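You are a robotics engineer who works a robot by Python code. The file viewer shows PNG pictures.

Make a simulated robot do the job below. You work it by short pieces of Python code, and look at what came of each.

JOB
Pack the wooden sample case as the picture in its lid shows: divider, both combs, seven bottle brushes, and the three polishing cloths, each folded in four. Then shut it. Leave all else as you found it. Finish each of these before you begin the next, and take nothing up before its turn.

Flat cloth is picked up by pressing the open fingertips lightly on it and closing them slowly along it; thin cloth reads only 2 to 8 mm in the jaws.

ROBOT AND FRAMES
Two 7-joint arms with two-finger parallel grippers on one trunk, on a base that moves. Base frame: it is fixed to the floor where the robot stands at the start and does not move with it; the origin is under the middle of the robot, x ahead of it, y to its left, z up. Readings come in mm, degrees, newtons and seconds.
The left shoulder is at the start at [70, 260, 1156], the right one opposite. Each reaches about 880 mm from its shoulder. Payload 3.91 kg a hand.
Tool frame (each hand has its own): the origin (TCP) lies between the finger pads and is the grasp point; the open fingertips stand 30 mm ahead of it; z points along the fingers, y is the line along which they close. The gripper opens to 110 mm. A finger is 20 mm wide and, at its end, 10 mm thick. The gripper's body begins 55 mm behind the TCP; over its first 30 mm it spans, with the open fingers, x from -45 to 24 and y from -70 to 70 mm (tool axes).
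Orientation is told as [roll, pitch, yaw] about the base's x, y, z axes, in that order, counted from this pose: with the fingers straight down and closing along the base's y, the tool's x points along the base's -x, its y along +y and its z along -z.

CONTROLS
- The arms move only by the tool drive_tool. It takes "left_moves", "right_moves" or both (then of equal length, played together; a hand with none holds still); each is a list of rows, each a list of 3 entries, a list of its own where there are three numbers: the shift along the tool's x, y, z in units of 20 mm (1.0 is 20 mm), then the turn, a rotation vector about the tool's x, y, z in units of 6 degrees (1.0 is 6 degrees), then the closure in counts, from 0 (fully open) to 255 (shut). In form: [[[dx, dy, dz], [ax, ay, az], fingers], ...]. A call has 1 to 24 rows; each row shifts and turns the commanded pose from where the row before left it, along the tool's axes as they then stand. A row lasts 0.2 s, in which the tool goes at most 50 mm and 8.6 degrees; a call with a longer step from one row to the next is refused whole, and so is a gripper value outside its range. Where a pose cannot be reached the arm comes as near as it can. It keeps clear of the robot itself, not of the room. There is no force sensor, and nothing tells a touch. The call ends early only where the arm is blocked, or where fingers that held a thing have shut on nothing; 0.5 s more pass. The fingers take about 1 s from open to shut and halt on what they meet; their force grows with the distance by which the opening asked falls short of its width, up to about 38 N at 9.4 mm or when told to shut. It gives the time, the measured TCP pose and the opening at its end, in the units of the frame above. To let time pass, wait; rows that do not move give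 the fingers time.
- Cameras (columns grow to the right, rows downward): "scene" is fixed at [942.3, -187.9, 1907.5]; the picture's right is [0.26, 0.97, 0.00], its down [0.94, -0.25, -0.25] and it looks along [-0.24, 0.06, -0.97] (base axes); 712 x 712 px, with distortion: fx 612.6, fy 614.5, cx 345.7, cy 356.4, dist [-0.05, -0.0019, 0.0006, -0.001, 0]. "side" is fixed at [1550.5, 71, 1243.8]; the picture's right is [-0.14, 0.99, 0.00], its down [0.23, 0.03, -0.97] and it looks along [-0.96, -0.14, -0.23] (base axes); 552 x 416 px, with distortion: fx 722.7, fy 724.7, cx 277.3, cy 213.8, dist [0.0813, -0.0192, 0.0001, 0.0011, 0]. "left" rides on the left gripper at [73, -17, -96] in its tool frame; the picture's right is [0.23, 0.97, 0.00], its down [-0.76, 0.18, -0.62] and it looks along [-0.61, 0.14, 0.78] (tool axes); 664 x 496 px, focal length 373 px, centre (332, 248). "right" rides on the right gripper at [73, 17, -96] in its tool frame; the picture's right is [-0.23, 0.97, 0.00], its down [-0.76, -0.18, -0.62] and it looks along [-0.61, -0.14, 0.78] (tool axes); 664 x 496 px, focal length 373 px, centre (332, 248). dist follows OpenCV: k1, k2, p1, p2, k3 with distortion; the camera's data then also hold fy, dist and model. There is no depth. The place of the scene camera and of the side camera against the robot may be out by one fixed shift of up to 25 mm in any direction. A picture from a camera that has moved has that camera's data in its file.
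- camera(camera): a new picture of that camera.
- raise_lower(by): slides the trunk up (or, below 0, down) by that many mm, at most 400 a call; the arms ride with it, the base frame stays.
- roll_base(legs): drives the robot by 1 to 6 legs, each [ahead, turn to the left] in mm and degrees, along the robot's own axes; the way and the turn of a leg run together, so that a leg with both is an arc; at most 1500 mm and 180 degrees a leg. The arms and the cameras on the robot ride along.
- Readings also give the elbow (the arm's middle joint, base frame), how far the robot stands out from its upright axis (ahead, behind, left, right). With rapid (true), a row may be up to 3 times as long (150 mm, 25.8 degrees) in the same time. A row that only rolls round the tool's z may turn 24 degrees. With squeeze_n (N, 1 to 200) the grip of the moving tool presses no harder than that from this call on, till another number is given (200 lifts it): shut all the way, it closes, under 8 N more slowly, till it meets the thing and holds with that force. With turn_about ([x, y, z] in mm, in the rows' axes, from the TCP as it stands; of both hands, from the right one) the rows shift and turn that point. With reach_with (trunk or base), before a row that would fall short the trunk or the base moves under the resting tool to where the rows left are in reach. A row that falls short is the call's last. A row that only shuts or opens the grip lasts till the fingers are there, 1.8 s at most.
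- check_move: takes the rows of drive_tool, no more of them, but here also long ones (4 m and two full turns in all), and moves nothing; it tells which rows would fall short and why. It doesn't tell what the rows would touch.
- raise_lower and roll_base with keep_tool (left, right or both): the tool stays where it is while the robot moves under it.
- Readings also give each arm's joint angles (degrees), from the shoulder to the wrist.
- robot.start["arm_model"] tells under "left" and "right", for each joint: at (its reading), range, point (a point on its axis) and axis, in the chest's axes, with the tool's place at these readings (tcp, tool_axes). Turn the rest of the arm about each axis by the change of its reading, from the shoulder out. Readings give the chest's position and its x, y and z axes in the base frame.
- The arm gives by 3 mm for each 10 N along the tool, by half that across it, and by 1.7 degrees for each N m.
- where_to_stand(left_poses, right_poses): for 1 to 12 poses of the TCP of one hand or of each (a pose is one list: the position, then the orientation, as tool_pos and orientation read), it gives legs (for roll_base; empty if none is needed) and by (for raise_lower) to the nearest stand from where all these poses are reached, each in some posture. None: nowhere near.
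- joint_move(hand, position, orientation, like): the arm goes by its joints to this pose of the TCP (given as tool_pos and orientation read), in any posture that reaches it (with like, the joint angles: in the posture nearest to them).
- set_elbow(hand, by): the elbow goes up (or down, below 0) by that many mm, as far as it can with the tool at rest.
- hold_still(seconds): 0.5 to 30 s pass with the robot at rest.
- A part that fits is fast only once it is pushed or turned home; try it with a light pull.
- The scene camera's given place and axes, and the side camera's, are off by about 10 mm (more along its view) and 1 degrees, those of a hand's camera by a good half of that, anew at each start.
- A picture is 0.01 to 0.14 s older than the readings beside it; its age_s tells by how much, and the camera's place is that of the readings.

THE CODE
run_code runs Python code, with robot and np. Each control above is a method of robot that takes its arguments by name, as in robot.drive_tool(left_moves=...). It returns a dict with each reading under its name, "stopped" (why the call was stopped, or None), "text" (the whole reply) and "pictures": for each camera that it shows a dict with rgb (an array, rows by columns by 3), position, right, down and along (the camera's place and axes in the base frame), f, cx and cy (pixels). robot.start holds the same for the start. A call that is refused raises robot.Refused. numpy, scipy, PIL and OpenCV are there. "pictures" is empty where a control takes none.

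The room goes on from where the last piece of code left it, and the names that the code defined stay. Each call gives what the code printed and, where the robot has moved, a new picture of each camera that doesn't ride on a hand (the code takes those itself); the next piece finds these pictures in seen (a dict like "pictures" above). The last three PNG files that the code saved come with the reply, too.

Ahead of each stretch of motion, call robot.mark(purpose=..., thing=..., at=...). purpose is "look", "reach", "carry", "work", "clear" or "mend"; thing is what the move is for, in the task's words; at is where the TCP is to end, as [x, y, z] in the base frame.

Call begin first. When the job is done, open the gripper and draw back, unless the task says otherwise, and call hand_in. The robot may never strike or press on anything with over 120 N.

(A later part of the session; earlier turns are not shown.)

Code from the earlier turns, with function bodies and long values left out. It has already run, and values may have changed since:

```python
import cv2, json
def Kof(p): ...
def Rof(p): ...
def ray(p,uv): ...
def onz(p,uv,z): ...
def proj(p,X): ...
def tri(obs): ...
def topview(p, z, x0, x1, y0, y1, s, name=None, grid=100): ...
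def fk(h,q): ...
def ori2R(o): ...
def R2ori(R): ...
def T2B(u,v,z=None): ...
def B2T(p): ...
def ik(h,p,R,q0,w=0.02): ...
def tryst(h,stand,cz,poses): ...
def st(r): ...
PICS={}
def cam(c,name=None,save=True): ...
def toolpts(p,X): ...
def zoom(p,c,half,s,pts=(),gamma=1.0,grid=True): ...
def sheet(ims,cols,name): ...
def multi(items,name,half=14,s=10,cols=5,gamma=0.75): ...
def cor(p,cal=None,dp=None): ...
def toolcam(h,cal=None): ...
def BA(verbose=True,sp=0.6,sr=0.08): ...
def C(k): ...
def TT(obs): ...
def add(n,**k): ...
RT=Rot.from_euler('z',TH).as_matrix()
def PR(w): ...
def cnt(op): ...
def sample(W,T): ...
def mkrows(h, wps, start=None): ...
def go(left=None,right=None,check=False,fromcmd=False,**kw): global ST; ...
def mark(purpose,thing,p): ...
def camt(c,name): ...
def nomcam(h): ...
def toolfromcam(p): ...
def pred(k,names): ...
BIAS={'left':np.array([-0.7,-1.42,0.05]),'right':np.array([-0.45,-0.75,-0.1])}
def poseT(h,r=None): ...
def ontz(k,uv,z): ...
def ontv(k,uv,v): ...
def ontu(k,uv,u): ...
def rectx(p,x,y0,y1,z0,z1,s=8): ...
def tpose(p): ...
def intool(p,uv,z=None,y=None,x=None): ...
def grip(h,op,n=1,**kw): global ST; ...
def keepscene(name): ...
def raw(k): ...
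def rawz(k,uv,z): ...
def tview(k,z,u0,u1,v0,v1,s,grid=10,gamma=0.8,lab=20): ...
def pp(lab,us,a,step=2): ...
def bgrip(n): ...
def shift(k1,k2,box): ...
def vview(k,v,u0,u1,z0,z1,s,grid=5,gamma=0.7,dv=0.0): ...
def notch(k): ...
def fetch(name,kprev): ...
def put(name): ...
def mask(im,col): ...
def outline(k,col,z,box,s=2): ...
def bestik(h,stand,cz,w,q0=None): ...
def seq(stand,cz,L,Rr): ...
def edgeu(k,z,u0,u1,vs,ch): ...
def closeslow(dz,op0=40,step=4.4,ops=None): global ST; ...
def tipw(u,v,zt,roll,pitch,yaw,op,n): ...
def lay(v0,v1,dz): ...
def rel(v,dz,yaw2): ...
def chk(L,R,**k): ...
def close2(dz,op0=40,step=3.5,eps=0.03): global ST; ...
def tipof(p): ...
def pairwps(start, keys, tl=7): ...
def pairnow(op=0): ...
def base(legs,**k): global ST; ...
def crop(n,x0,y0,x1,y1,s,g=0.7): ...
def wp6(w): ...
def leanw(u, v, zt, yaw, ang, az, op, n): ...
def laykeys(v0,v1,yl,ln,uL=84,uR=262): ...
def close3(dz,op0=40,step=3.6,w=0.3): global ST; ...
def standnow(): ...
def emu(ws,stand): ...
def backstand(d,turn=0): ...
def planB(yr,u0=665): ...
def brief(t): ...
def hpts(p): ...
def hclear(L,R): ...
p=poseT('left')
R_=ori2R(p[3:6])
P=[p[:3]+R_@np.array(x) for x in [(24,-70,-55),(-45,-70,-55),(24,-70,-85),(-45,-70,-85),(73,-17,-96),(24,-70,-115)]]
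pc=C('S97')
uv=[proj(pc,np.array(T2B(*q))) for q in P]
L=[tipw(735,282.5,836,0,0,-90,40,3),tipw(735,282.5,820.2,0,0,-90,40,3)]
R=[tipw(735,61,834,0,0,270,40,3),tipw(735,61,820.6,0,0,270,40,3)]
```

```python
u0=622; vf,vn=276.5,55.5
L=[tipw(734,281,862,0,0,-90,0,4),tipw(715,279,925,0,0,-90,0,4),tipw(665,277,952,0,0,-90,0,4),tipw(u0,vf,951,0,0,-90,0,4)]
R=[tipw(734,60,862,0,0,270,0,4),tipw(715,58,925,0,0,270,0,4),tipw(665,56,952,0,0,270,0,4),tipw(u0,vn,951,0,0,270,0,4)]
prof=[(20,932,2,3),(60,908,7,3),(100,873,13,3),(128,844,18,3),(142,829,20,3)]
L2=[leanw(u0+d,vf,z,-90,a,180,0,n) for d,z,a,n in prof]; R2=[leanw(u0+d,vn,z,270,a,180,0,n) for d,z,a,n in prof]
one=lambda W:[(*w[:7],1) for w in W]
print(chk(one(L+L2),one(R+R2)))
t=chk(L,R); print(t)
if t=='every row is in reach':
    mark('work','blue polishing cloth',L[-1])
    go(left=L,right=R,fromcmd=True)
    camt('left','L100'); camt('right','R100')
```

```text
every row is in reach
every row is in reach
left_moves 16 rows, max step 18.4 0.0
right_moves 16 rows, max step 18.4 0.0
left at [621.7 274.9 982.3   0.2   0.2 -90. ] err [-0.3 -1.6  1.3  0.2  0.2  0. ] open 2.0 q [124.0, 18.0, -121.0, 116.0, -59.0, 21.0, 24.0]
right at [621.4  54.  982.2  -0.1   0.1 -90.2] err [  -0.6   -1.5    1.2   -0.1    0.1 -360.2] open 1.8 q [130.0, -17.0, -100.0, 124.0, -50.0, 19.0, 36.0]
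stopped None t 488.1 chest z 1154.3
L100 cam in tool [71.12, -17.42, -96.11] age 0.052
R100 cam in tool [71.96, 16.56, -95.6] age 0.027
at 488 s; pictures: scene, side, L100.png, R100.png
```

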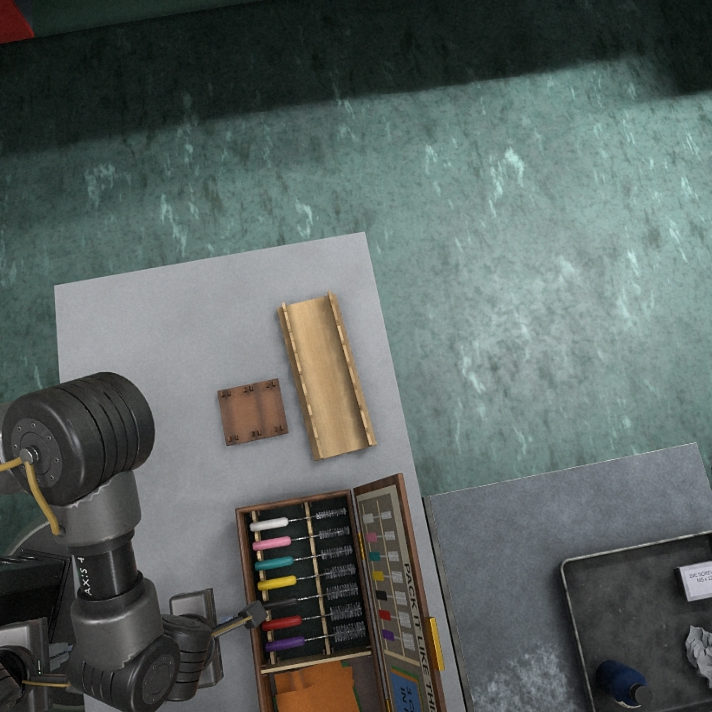

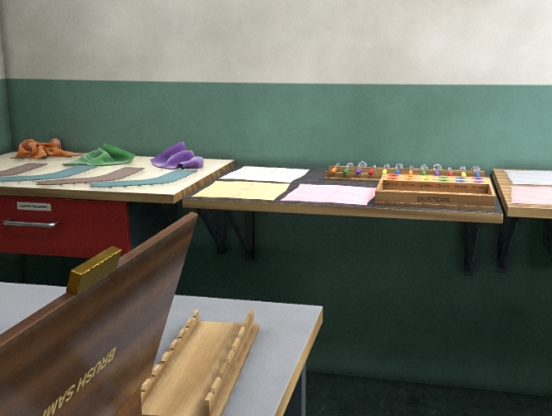

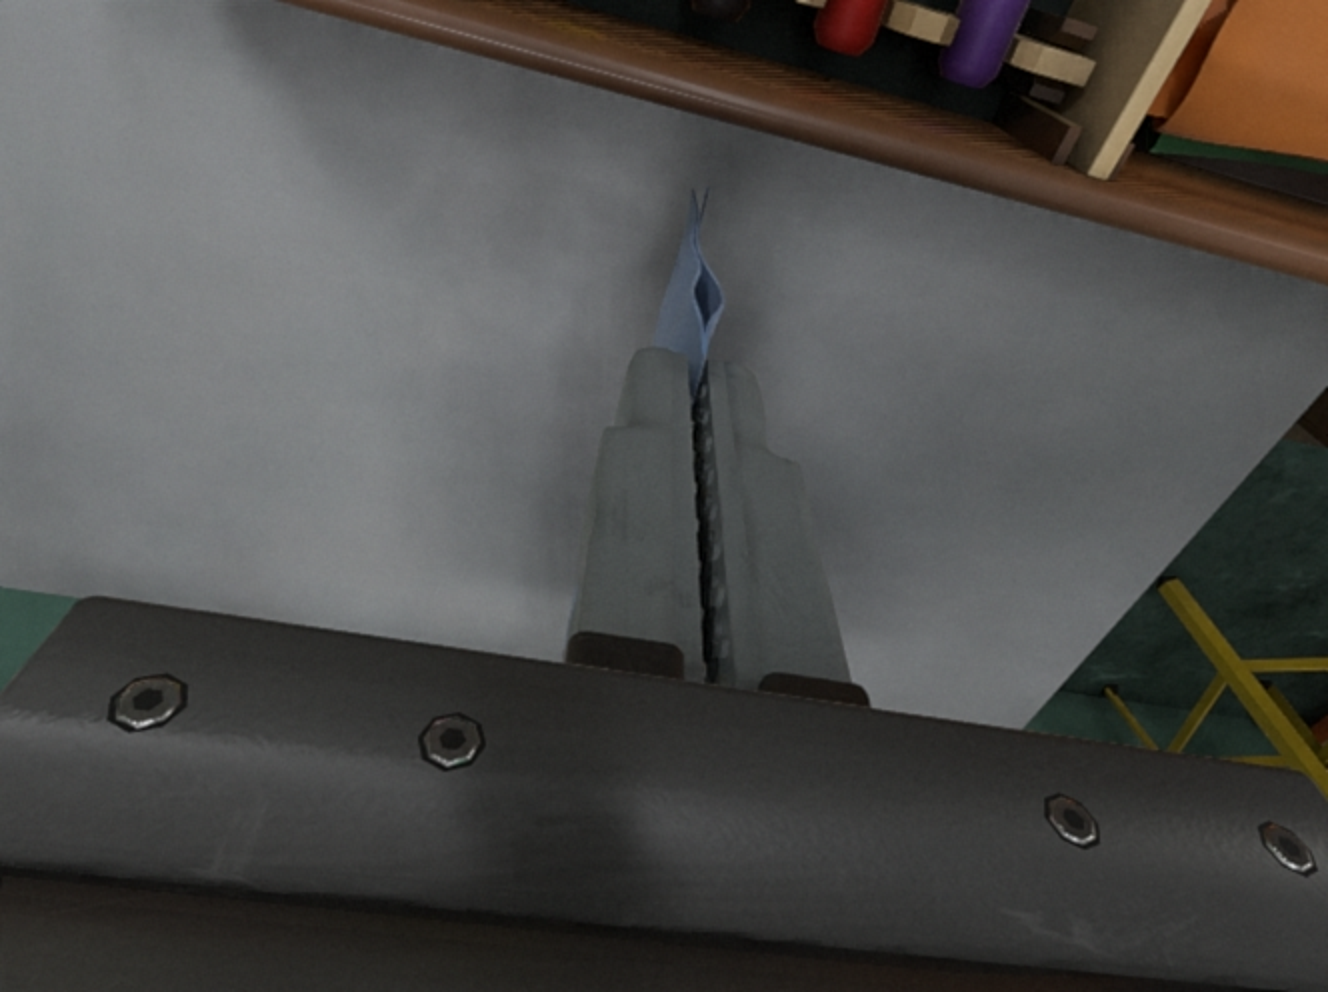

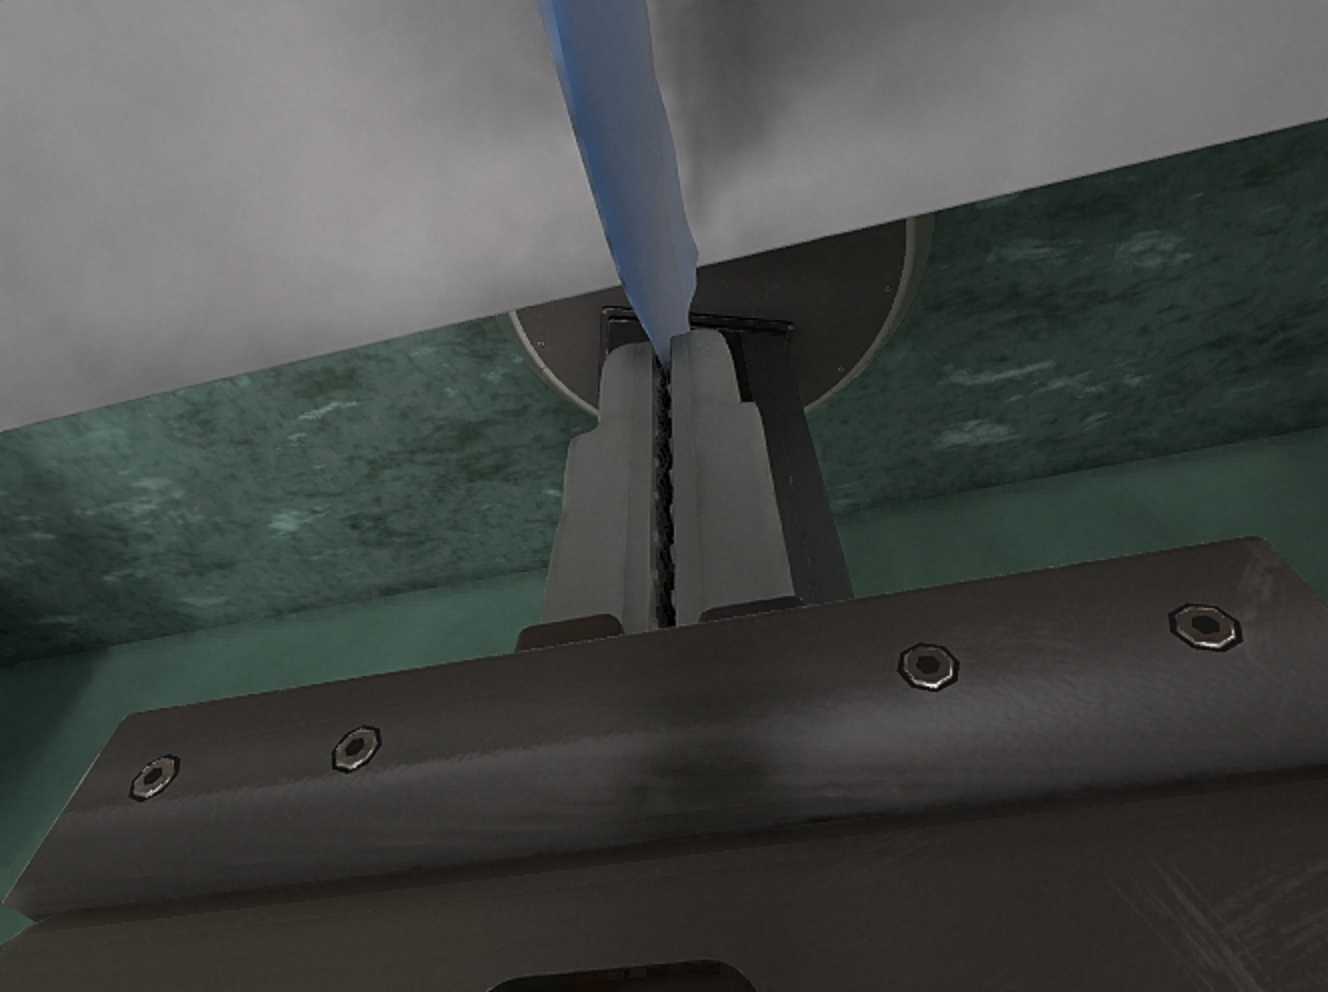

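```python
t=chk(L2,R2); print(t)
if t=='every row is in reach':
    mark('work','blue polishing cloth',L2[-1])
    go(left=L2,right=R2,fromcmd=True)
    camt('left','L101'); camt('right','R101')
```

```text
every row is in reach
left_moves 15 rows, max step 19.5 2.1
right_moves 15 rows, max step 19.5 2.1
left at [773.7 274.4 858.3 -20.    0.4 -90. ] err [-0.5 -2.1  1.2 -0.   0.4 -0. ] open 2.0 q [104.0, -24.0, -135.0, 64.0, -70.0, 38.0, 11.0]
right at [773.7  54.3 858.2 -19.8   0.1 -90.1] err [  -0.6   -1.2    1.     0.2    0.1 -360.1] open 1.8 q [102.0, 16.0, -120.0, 139.0, -43.0, -13.0, 3.0]
stopped None t 491.6 chest z 1153.8
L101 cam in tool [71.41, -17.87, -95.45] age 0.053
R101 cam in tool [72.09, 16.28, -95.43] age 0.027
at 492 s; pictures: scene, side, L101.png, R101.png
```

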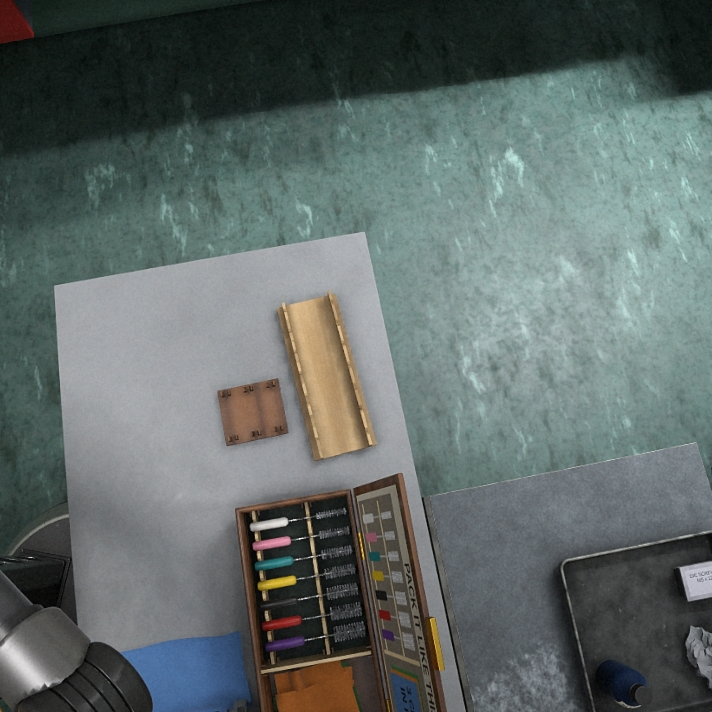

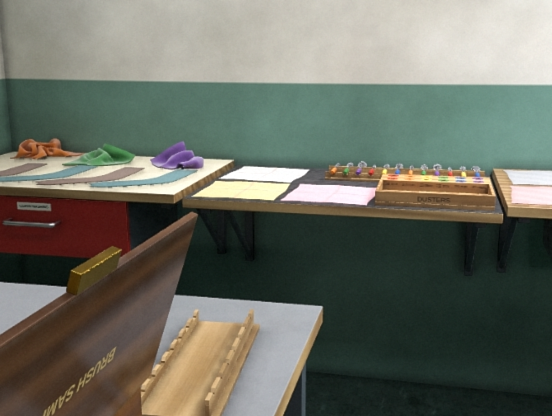

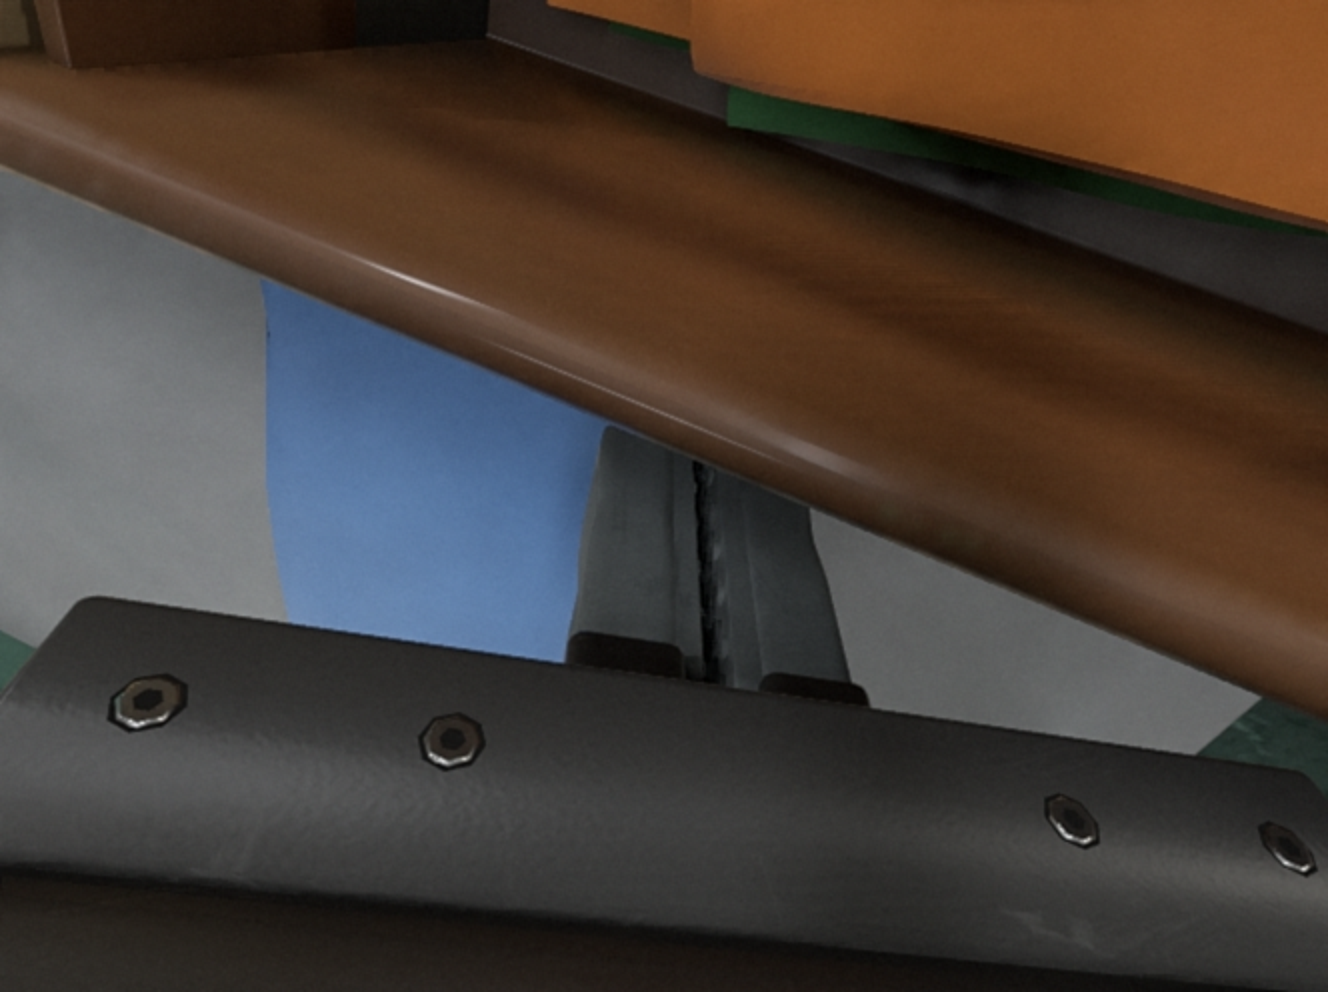

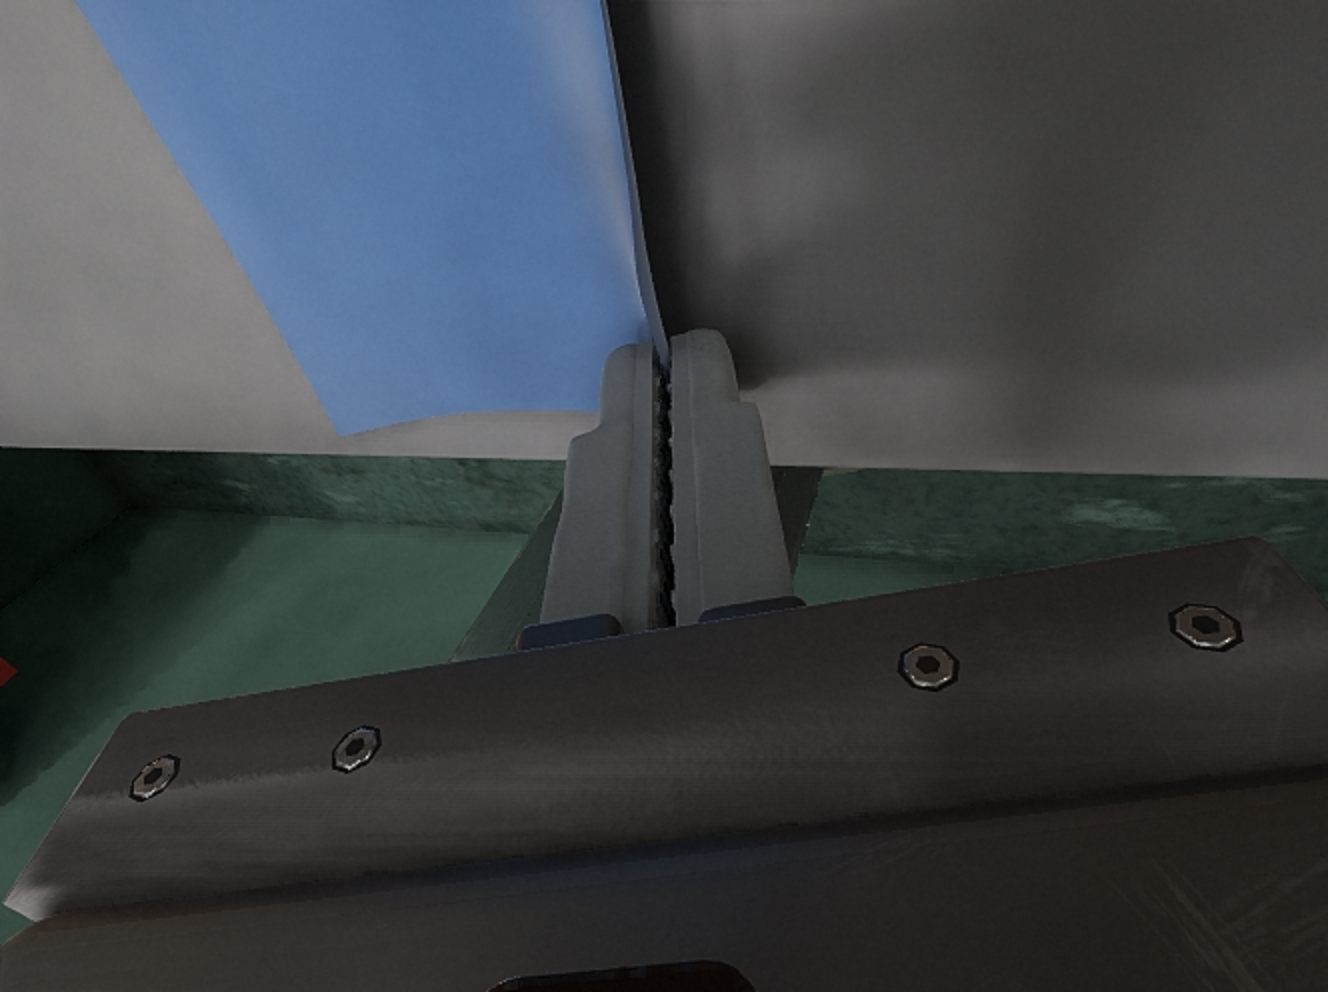

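```python
def hp(im,sig=6,g=10):
    x=cv2.cvtColor(im,cv2.COLOR_RGB2GRAY).astype(np.float32); x=cv2.GaussianBlur(x,(0,0),1.5); d=x-cv2.GaussianBlur(x,(0,0),sig)
    return np.repeat(np.clip(128+g*d,0,255).astype(np.uint8)[...,None],3,2)
def avgpic(c,name,n=12):
    p=cam(c,name,save=False); A=p['rgb'].astype(float)
    for i in range(n-1): A+=robot.camera(camera=c)['pictures'][c]['rgb']
    p['rgb']=(A/n).round().astype(np.uint8); return p
avgpic('right','R101a'); avgpic('left','L101a'); avgpic('scene','S101a')
def tv0(k,z,*a): 
    return tview(k,z,*a,grid=1000,lab=20)
ims=[tv0(k,820,620,800,20,310,3) for k in ('R101a','L101a','S101a')]
sheet(ims+[hp(i,8,25) for i in ims],3,'a.png')
```

```text
at 492 s; pictures: a.png
```

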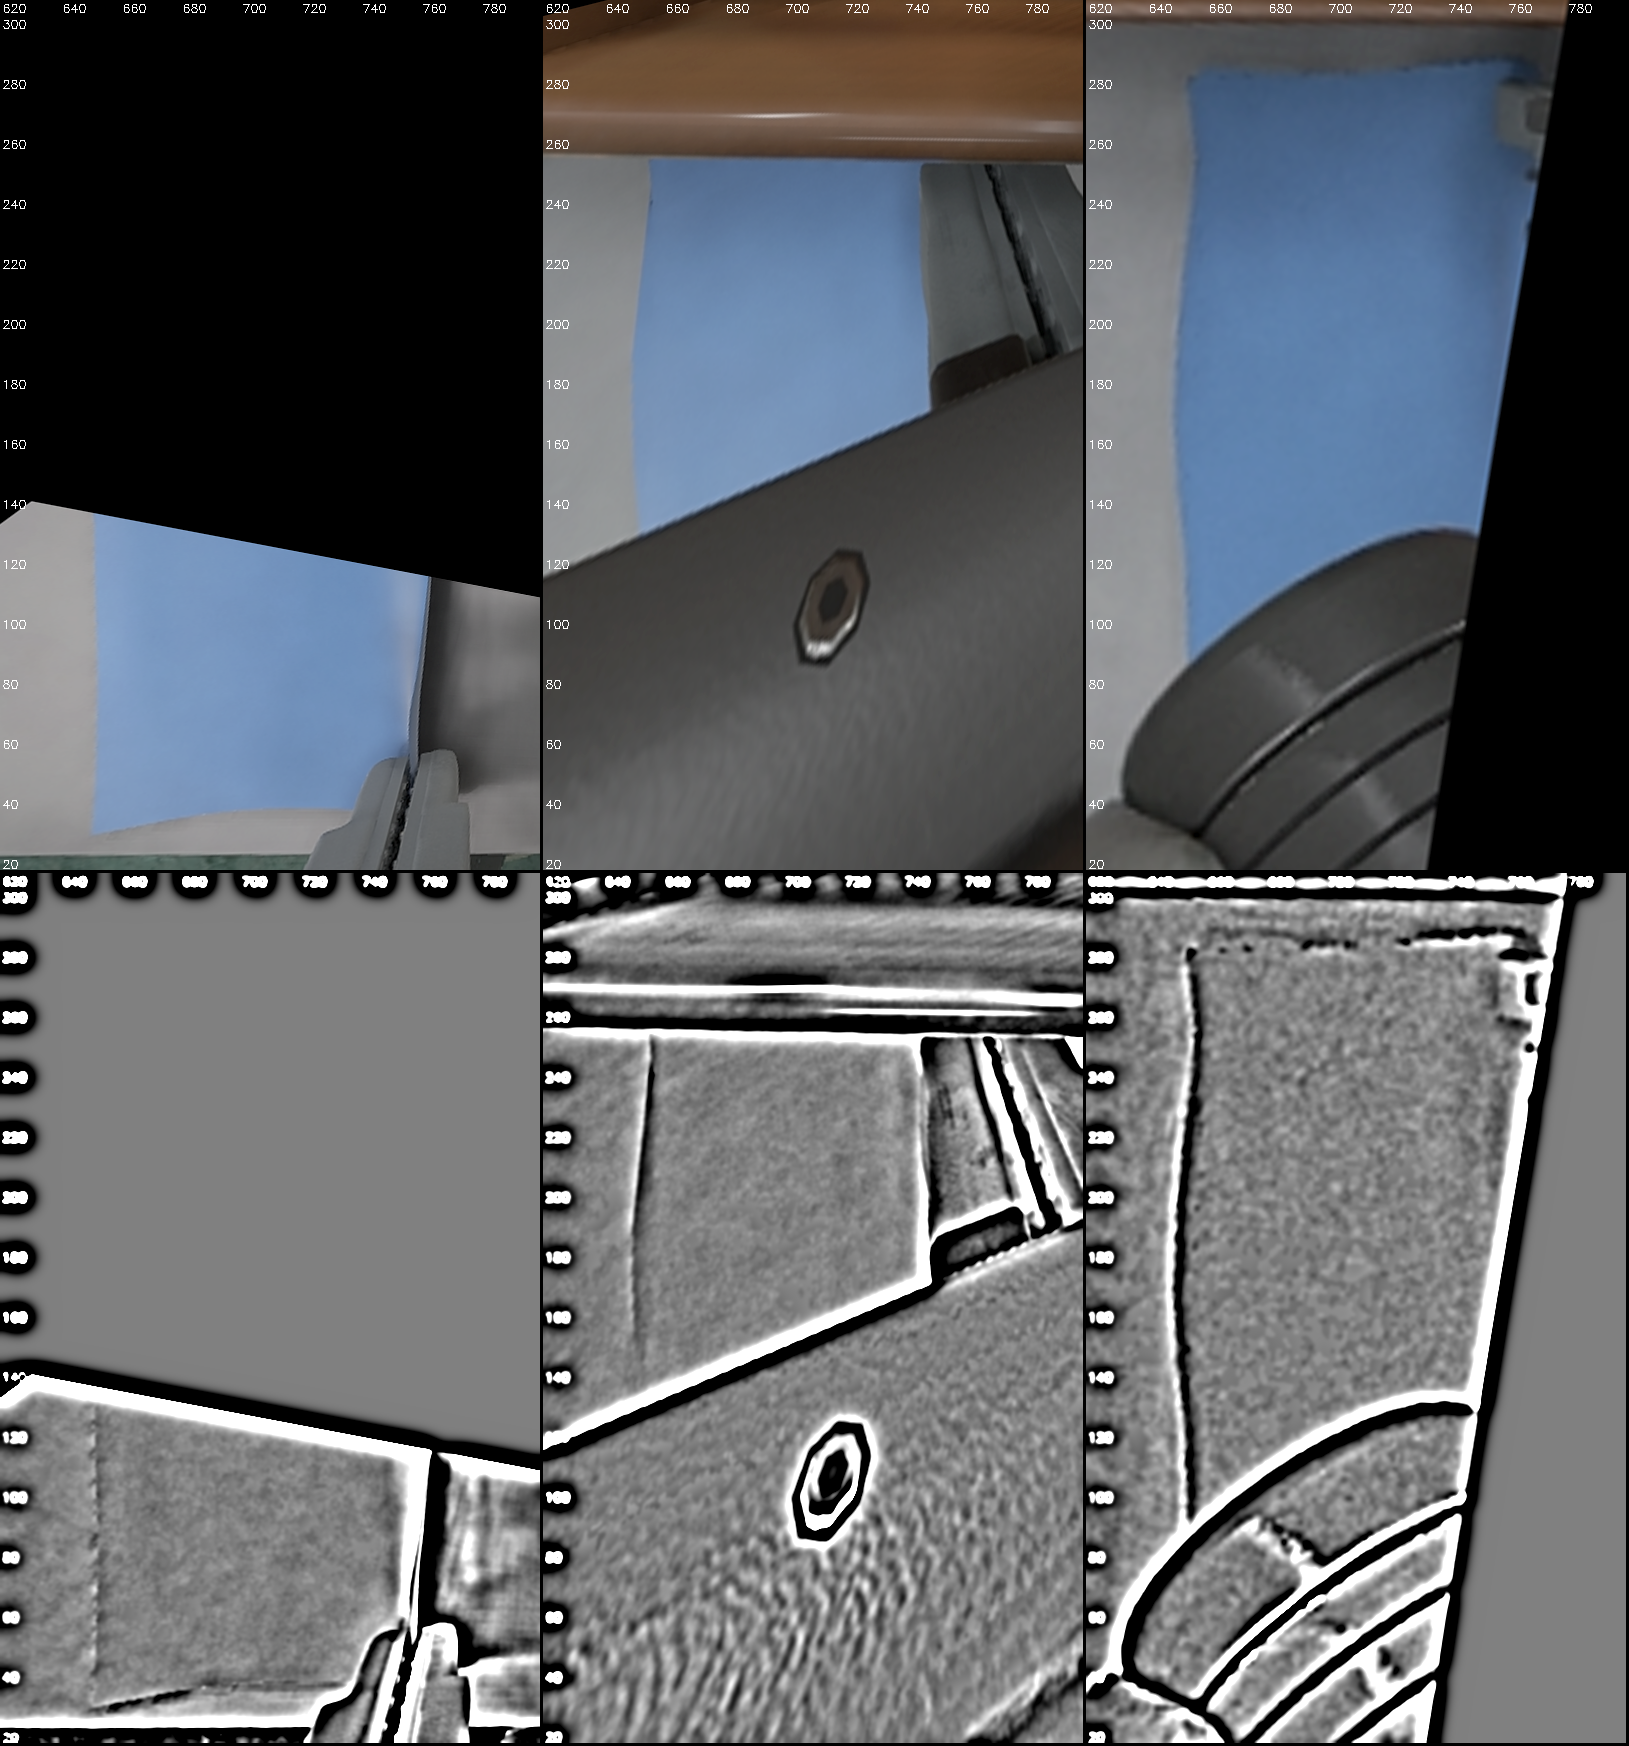

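```python
e=u0+142
L=[leanw(e+0.5,vf,830,-90,20,180,18,3),leanw(e+4,vf-1,856,-90,15,180,20,3),tipw(e-25,262,895,0,0,-82,30,5),tipw(675,215,895,0,-4,-40,40,6),tipw(660,163,868,0,-7,0,40,7)]
R=[leanw(e+0.5,vn,830,270,20,180,18,3),leanw(e+6,vn,856,270,15,180,20,3),tipw(e+22,62,895,0,0,262,30,5),tipw(800,100,895,0,-4,220,40,6),tipw(769,163,868,0,-7,180,40,7)]
print(hclear(L,R)); go(left=L,right=R,check=True,fromcmd=True)
```

```text
[69, 69, 69, 69, 69, 69, 68, 66, 64, 57, 51, 46, 43, 46, 52, 58, 60, 53, 40, 32, 26, 26, 29, 35, 37]
left_moves 24 rows, max step 15.6 8.5
right_moves 24 rows, max step 13.1 8.5
every row is in reach
at 492 s; pictures: scene, side
```

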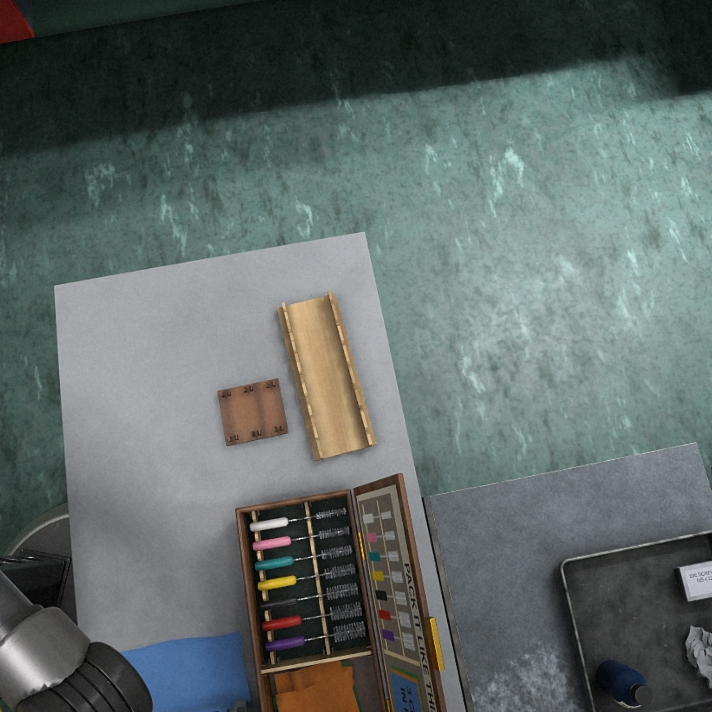

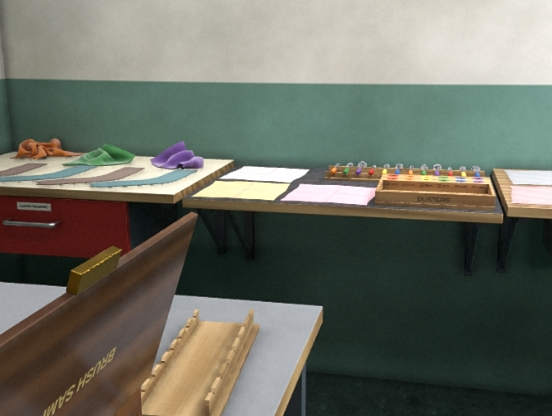

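```python
mark('reach','blue polishing cloth',L[-1])
go(left=L,right=R,fromcmd=True)
camt('left','L102'); camt('right','R102')
sheet([tview('L102',820,620,820,20,310,3),tview('R102',820,620,820,20,310,3)],2,'a.png')
```

```text
left_moves 24 rows, max step 15.6 8.5
right_moves 24 rows, max step 13.1 8.5
left at [655.6 161.4 898.3   0.3  -7.4   0.2] err [-0.8 -1.6  0.6  0.3 -0.4  0.2] open 39.2 q [103.0, 13.0, -105.0, 132.0, -68.0, -4.0, 137.0]
right at [771.3 161.7 899.   -0.2  -6.9 179.9] err [-1.4 -1.3  1.2 -0.2  0.1 -0.1] open 38.5 q [114.0, 5.0, -121.0, 118.0, -48.0, 8.0, 92.0]
stopped None t 498.0 chest z 1154.1
L102 cam in tool [73.23, -18.42, -96.03] age 0.043
R102 cam in tool [71.84, 17.8, -95.69] age 0.051
at 498 s; pictures: scene, side, L102.png, R102.png, a.png
```

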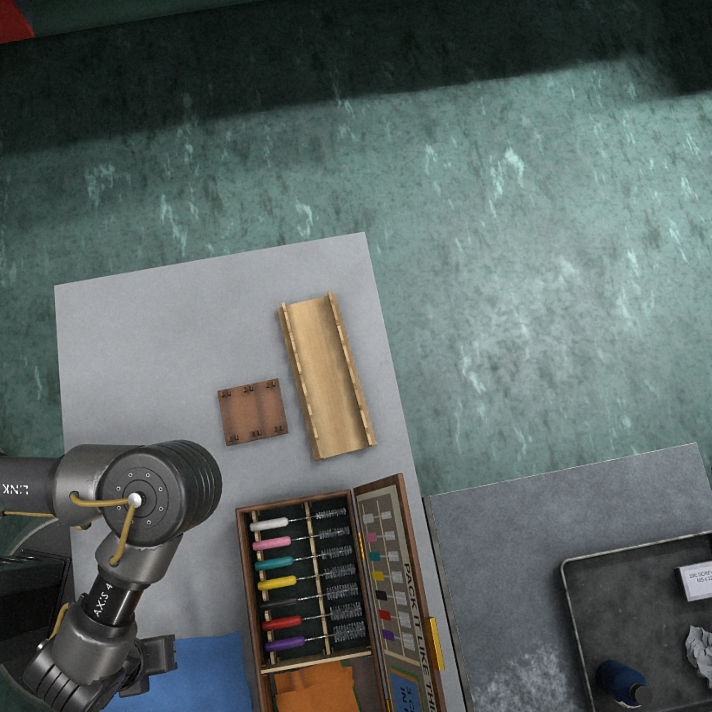

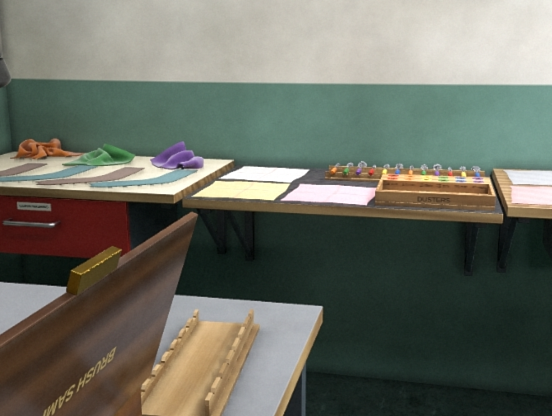

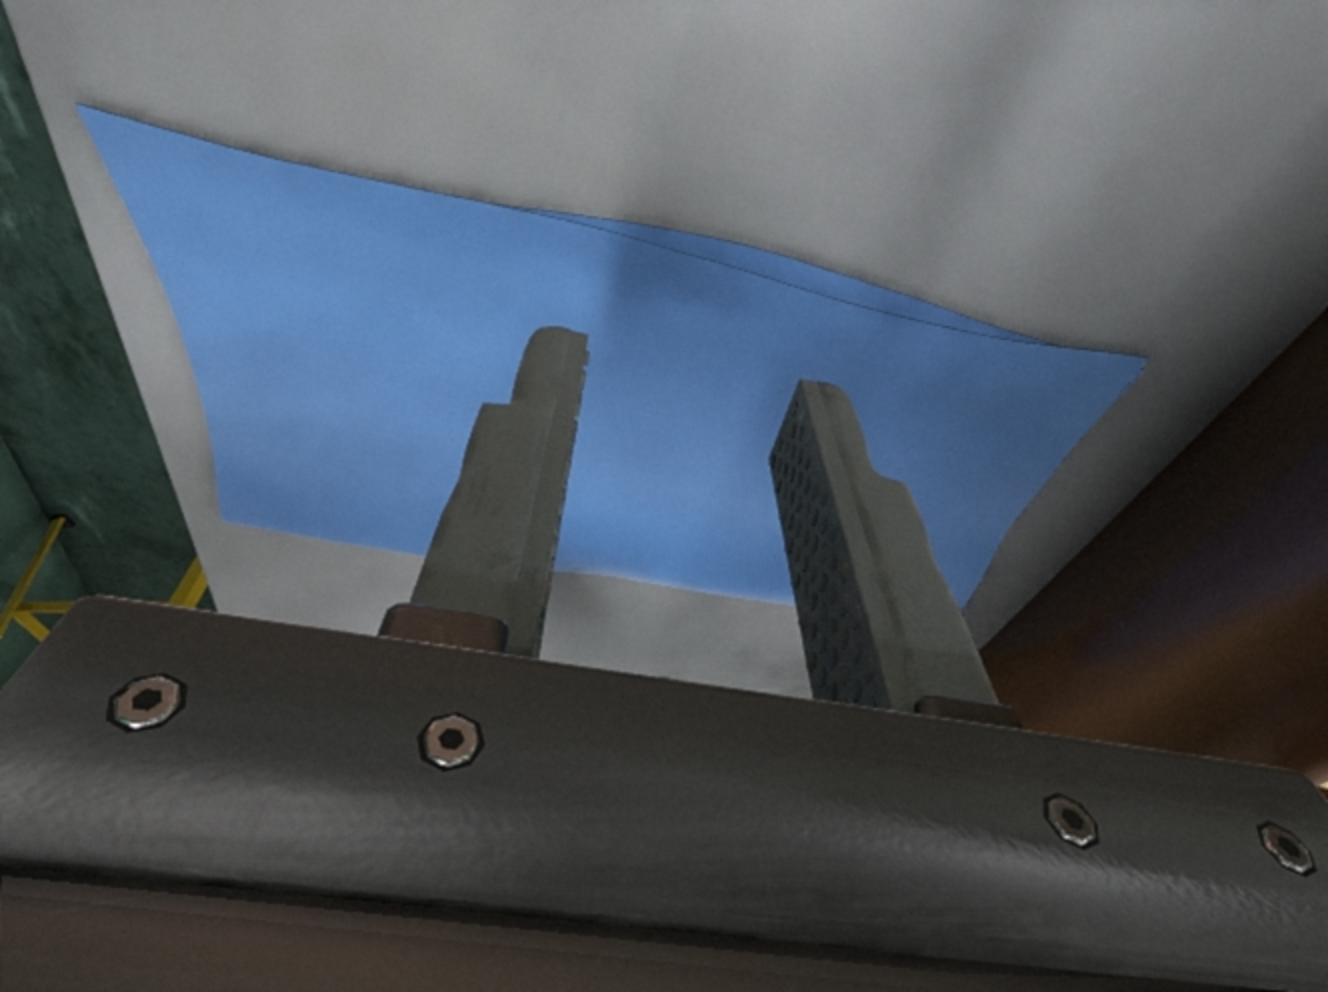

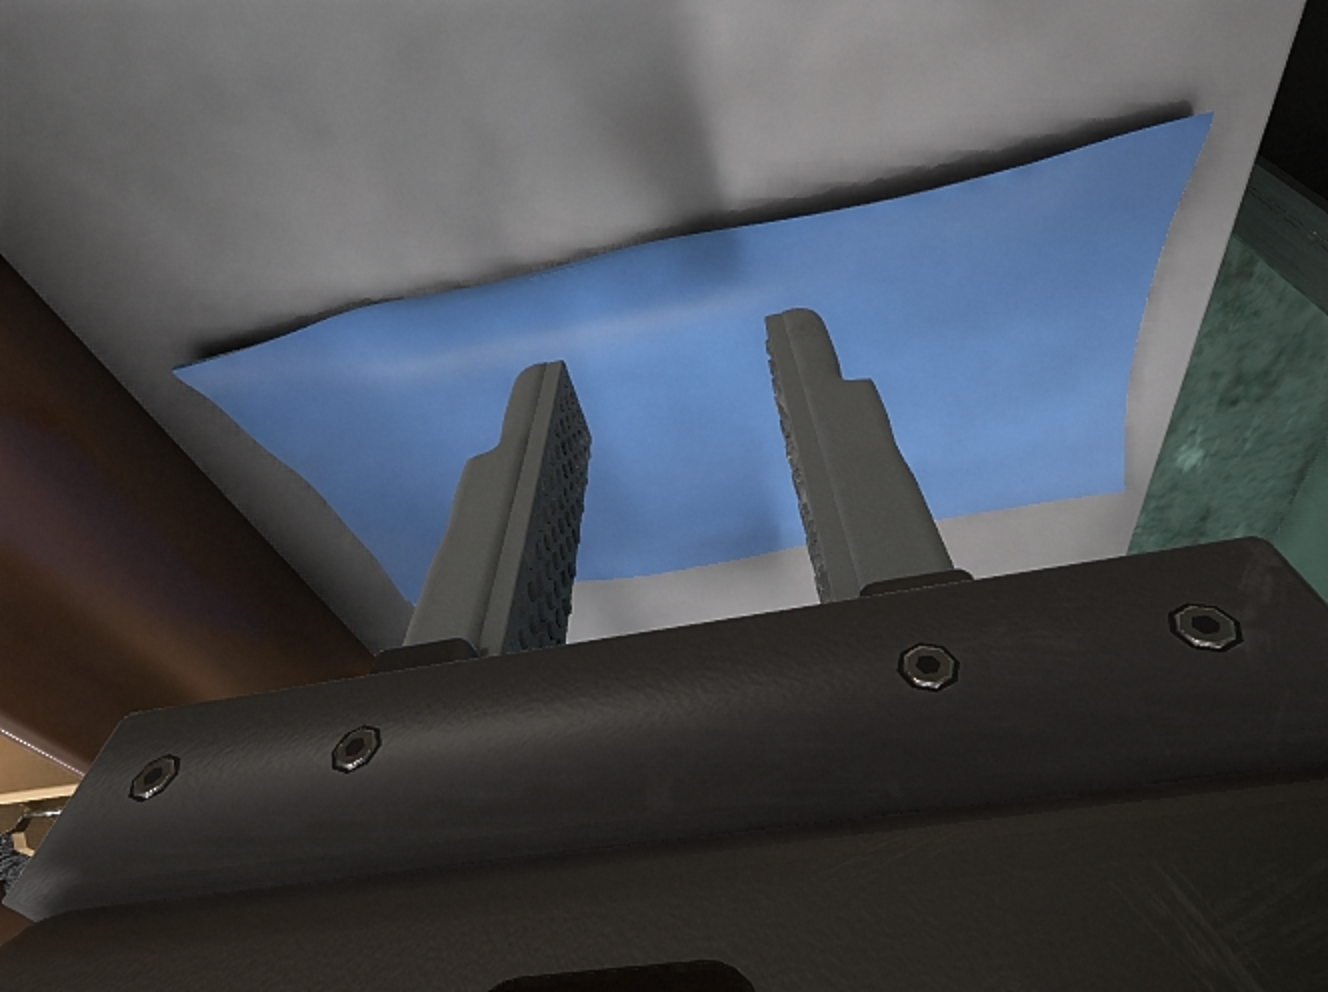

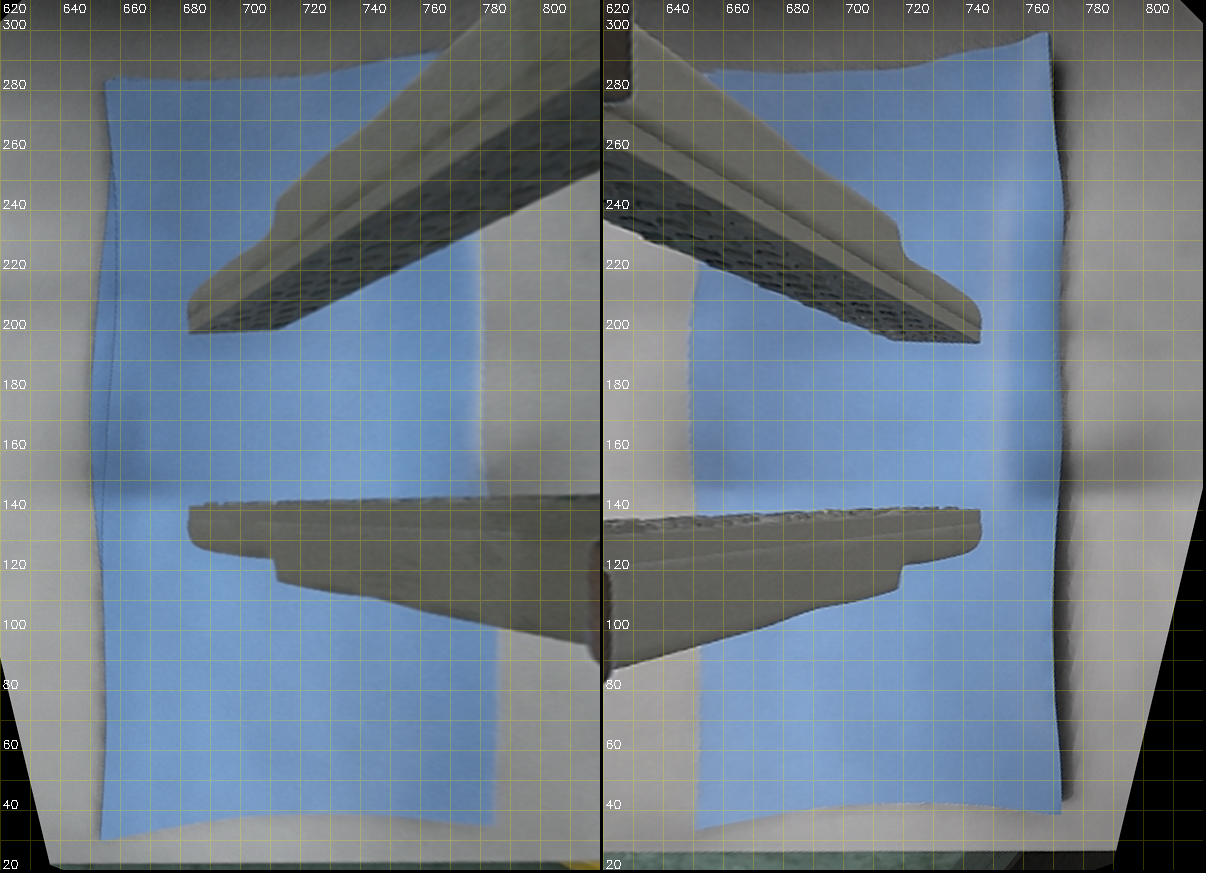

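```python
def ptab(k):
    p=PICS[k]; h=p['cam']; P=B2T(p['tp']+BIAS[h]); o=R2ori(RT.T@ori2R(p['to'])); return np.round(tipof(np.r_[P,o]),1),np.round(o,1),p['open']
for i in range(68,90):
    print(i,*[(ptab(c+str(i)) if c+str(i) in PICS else None) for c in 'LR'])
```

```text
68 (array([240.1,  52. , 830.4]), array([17.9,  0. , 89.8]), 2.0) (array([240.3, 268. , 830.2]), array([-18. ,   0.1, -89.9]), 2.2)
69 (array([238.9,  65.9, 895.6]), array([-0. ,  0.1, 89.8]), 30.2) (array([236.1, 230.4, 895. ]), array([ -0. ,  -0.2, -89.9]), 30.2)
70 (array([263.4,  69.9, 821.9]), array([ 0.1,  0.1, 89.8]), 30.2) (array([260.1, 221.9, 822. ]), array([ -0.1,  -0.2, -89.8]), 30.2)
71 (array([185.4, 157.3, 866.7]), array([  0.1, -14. ,   1.8]), 39.2) (array([283.1, 159.2, 865.3]), array([   0. ,   -3.8, -177.9]), 39.2)
72 (array([198.8, 157.8, 823.6]), array([  0.1, -13.9,  -0.9]), 39.2) (array([278.8, 161.4, 822.2]), array([   0. ,   -3.3, -179.2]), 39.2)
73 (array([198.8, 157.8, 823.6]), array([  0.1, -13.9,  -0.9]), 39.2) (array([279.1, 160.8, 822.2]), array([  -0.2,   -2.9, -179.2]), 1.8)
74 (array([198.8, 157.7, 823.6]), array([ -0. , -13.9,  -0.9]), 39.2) (array([296.3, 160.7, 829. ]), array([  -0.1,   -3. , -179.2]), 1.8)
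75 (array([202.2, 156.8, 822.4]), array([ 0.2, -6.9, -1.1]), 2.0) None
76 (array([ 194.9,  139.4, 1052.7]), array([-0.1, -7.1, 66.1]), 2.0) (array([ 234.1,  225.2, 1051.8]), array([  -0.2,   -7. , -114.1]), 1.8)
77 (array([ 734. ,  343. , 1052.8]), array([-0.2, -7.1, -0.7]), 2.0) (array([ 828.1,  342. , 1051.9]), array([ -0.2,  -7. , 179.4]), 1.8)
78 (array([748.7, 468.5, 948.6]), array([24.9, -7.1, -0.7]), 2.0) (array([842.2, 468.1, 948.8]), array([-25. ,  -7.1, 179.6]), 1.8)
79 (array([748.2, 355. , 841.7]), array([-0. , -7. , -0.8]), 2.0) (array([842.1, 354.1, 842.4]), array([  0.1,  -7. , 179.3]), 1.8)
80 (array([ 727.6,  352.3, 1000.2]), array([ 0.2, -7.1, -0.9]), 30.8) (array([ 832.7,  350.9, 1000.5]), array([  0. ,  -7.1, 179.3]), 31.0)
81 (array([432.7,  59.3, 885. ]), array([  0. ,   0. , -92.2]), 39.8) (array([442.3, 280.5, 889.9]), array([  0. ,  -0.2, -92.1]), 40.0)
82 (array([431.1,  58. , 821.3]), array([  0. ,   0.2, -91.9]), 2.2) (array([438.2, 279.8, 821.7]), array([ -0.3,   0.1, -92.2]), 2.2)
83 (array([231.9,  50. , 950.9]), array([  0.2,   0. , -90. ]), 2.0) (array([232.4, 271.5, 951.4]), array([ -0.2,  -0.1, -90.1]), 2.2)
84 (array([373.7,  49.6, 829.8]), array([-19.8,   0.2, -90.1]), 2.0) (array([373.9, 271.3, 829.4]), array([-19.8,  -0.2, -90.2]), 2.2)
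85 (array([270.2, 160.1, 867.8]), array([ 0.1, -7.2,  0. ]), 39.0) (array([377.8, 160.7, 867.8]), array([ -0.2,  -5. , 179.8]), 39.2)
86 (array([270.2, 162.6, 822.4]), array([ 0.2, -7. , -0. ]), 39.0) (array([373.6, 160.7, 822.7]), array([ -0.1,  -6.8, 180. ]), 39.2)
87 (array([271. , 162.7, 822.6]), array([ 0. , -7.1,  0. ]), 2.0) (array([373.5, 160.2, 822.7]), array([  -0.3,   -6.8, -179.9]), 2.0)
88 (array([ 225.9,  184.8, 1052.9]), array([-0.2, -7.2, 60.9]), 2.0) (array([ 274.9,  273. , 1052.6]), array([   0. ,   -6.6, -119. ]), 2.0)
89 (array([ 743.4,  346.4, 1052.2]), array([ 0.1, -7. , -0.5]), 2.0) (array([ 844.3,  345.6, 1052.2]), array([  0. ,  -6.8, 179.5]), 2.0)
at 498 s; pictures: none, as the robot has not moved
```

```python
ims=[tview('L71',820,170,330,80,240,4),tview('L74',820,170,330,80,240,4),tview('L85',820,240,400,80,240,4),tview('R71',820,170,330,80,240,4),tview('R74',820,170,330,80,240,4),tview('L102',820,630,790,80,240,4)]
sheet(ims,3,'a.png')
sheet([crop('L72',150,60,560,330,2),crop('L74',150,60,560,330,2),crop('L75',150,60,560,330,2),crop('L87',150,60,560,330,2),crop('R73',150,60,560,330,2),crop('R74',150,60,560,330,2)],2,'b.png')
```

```text
at 498 s; pictures: a.png, b.png
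```

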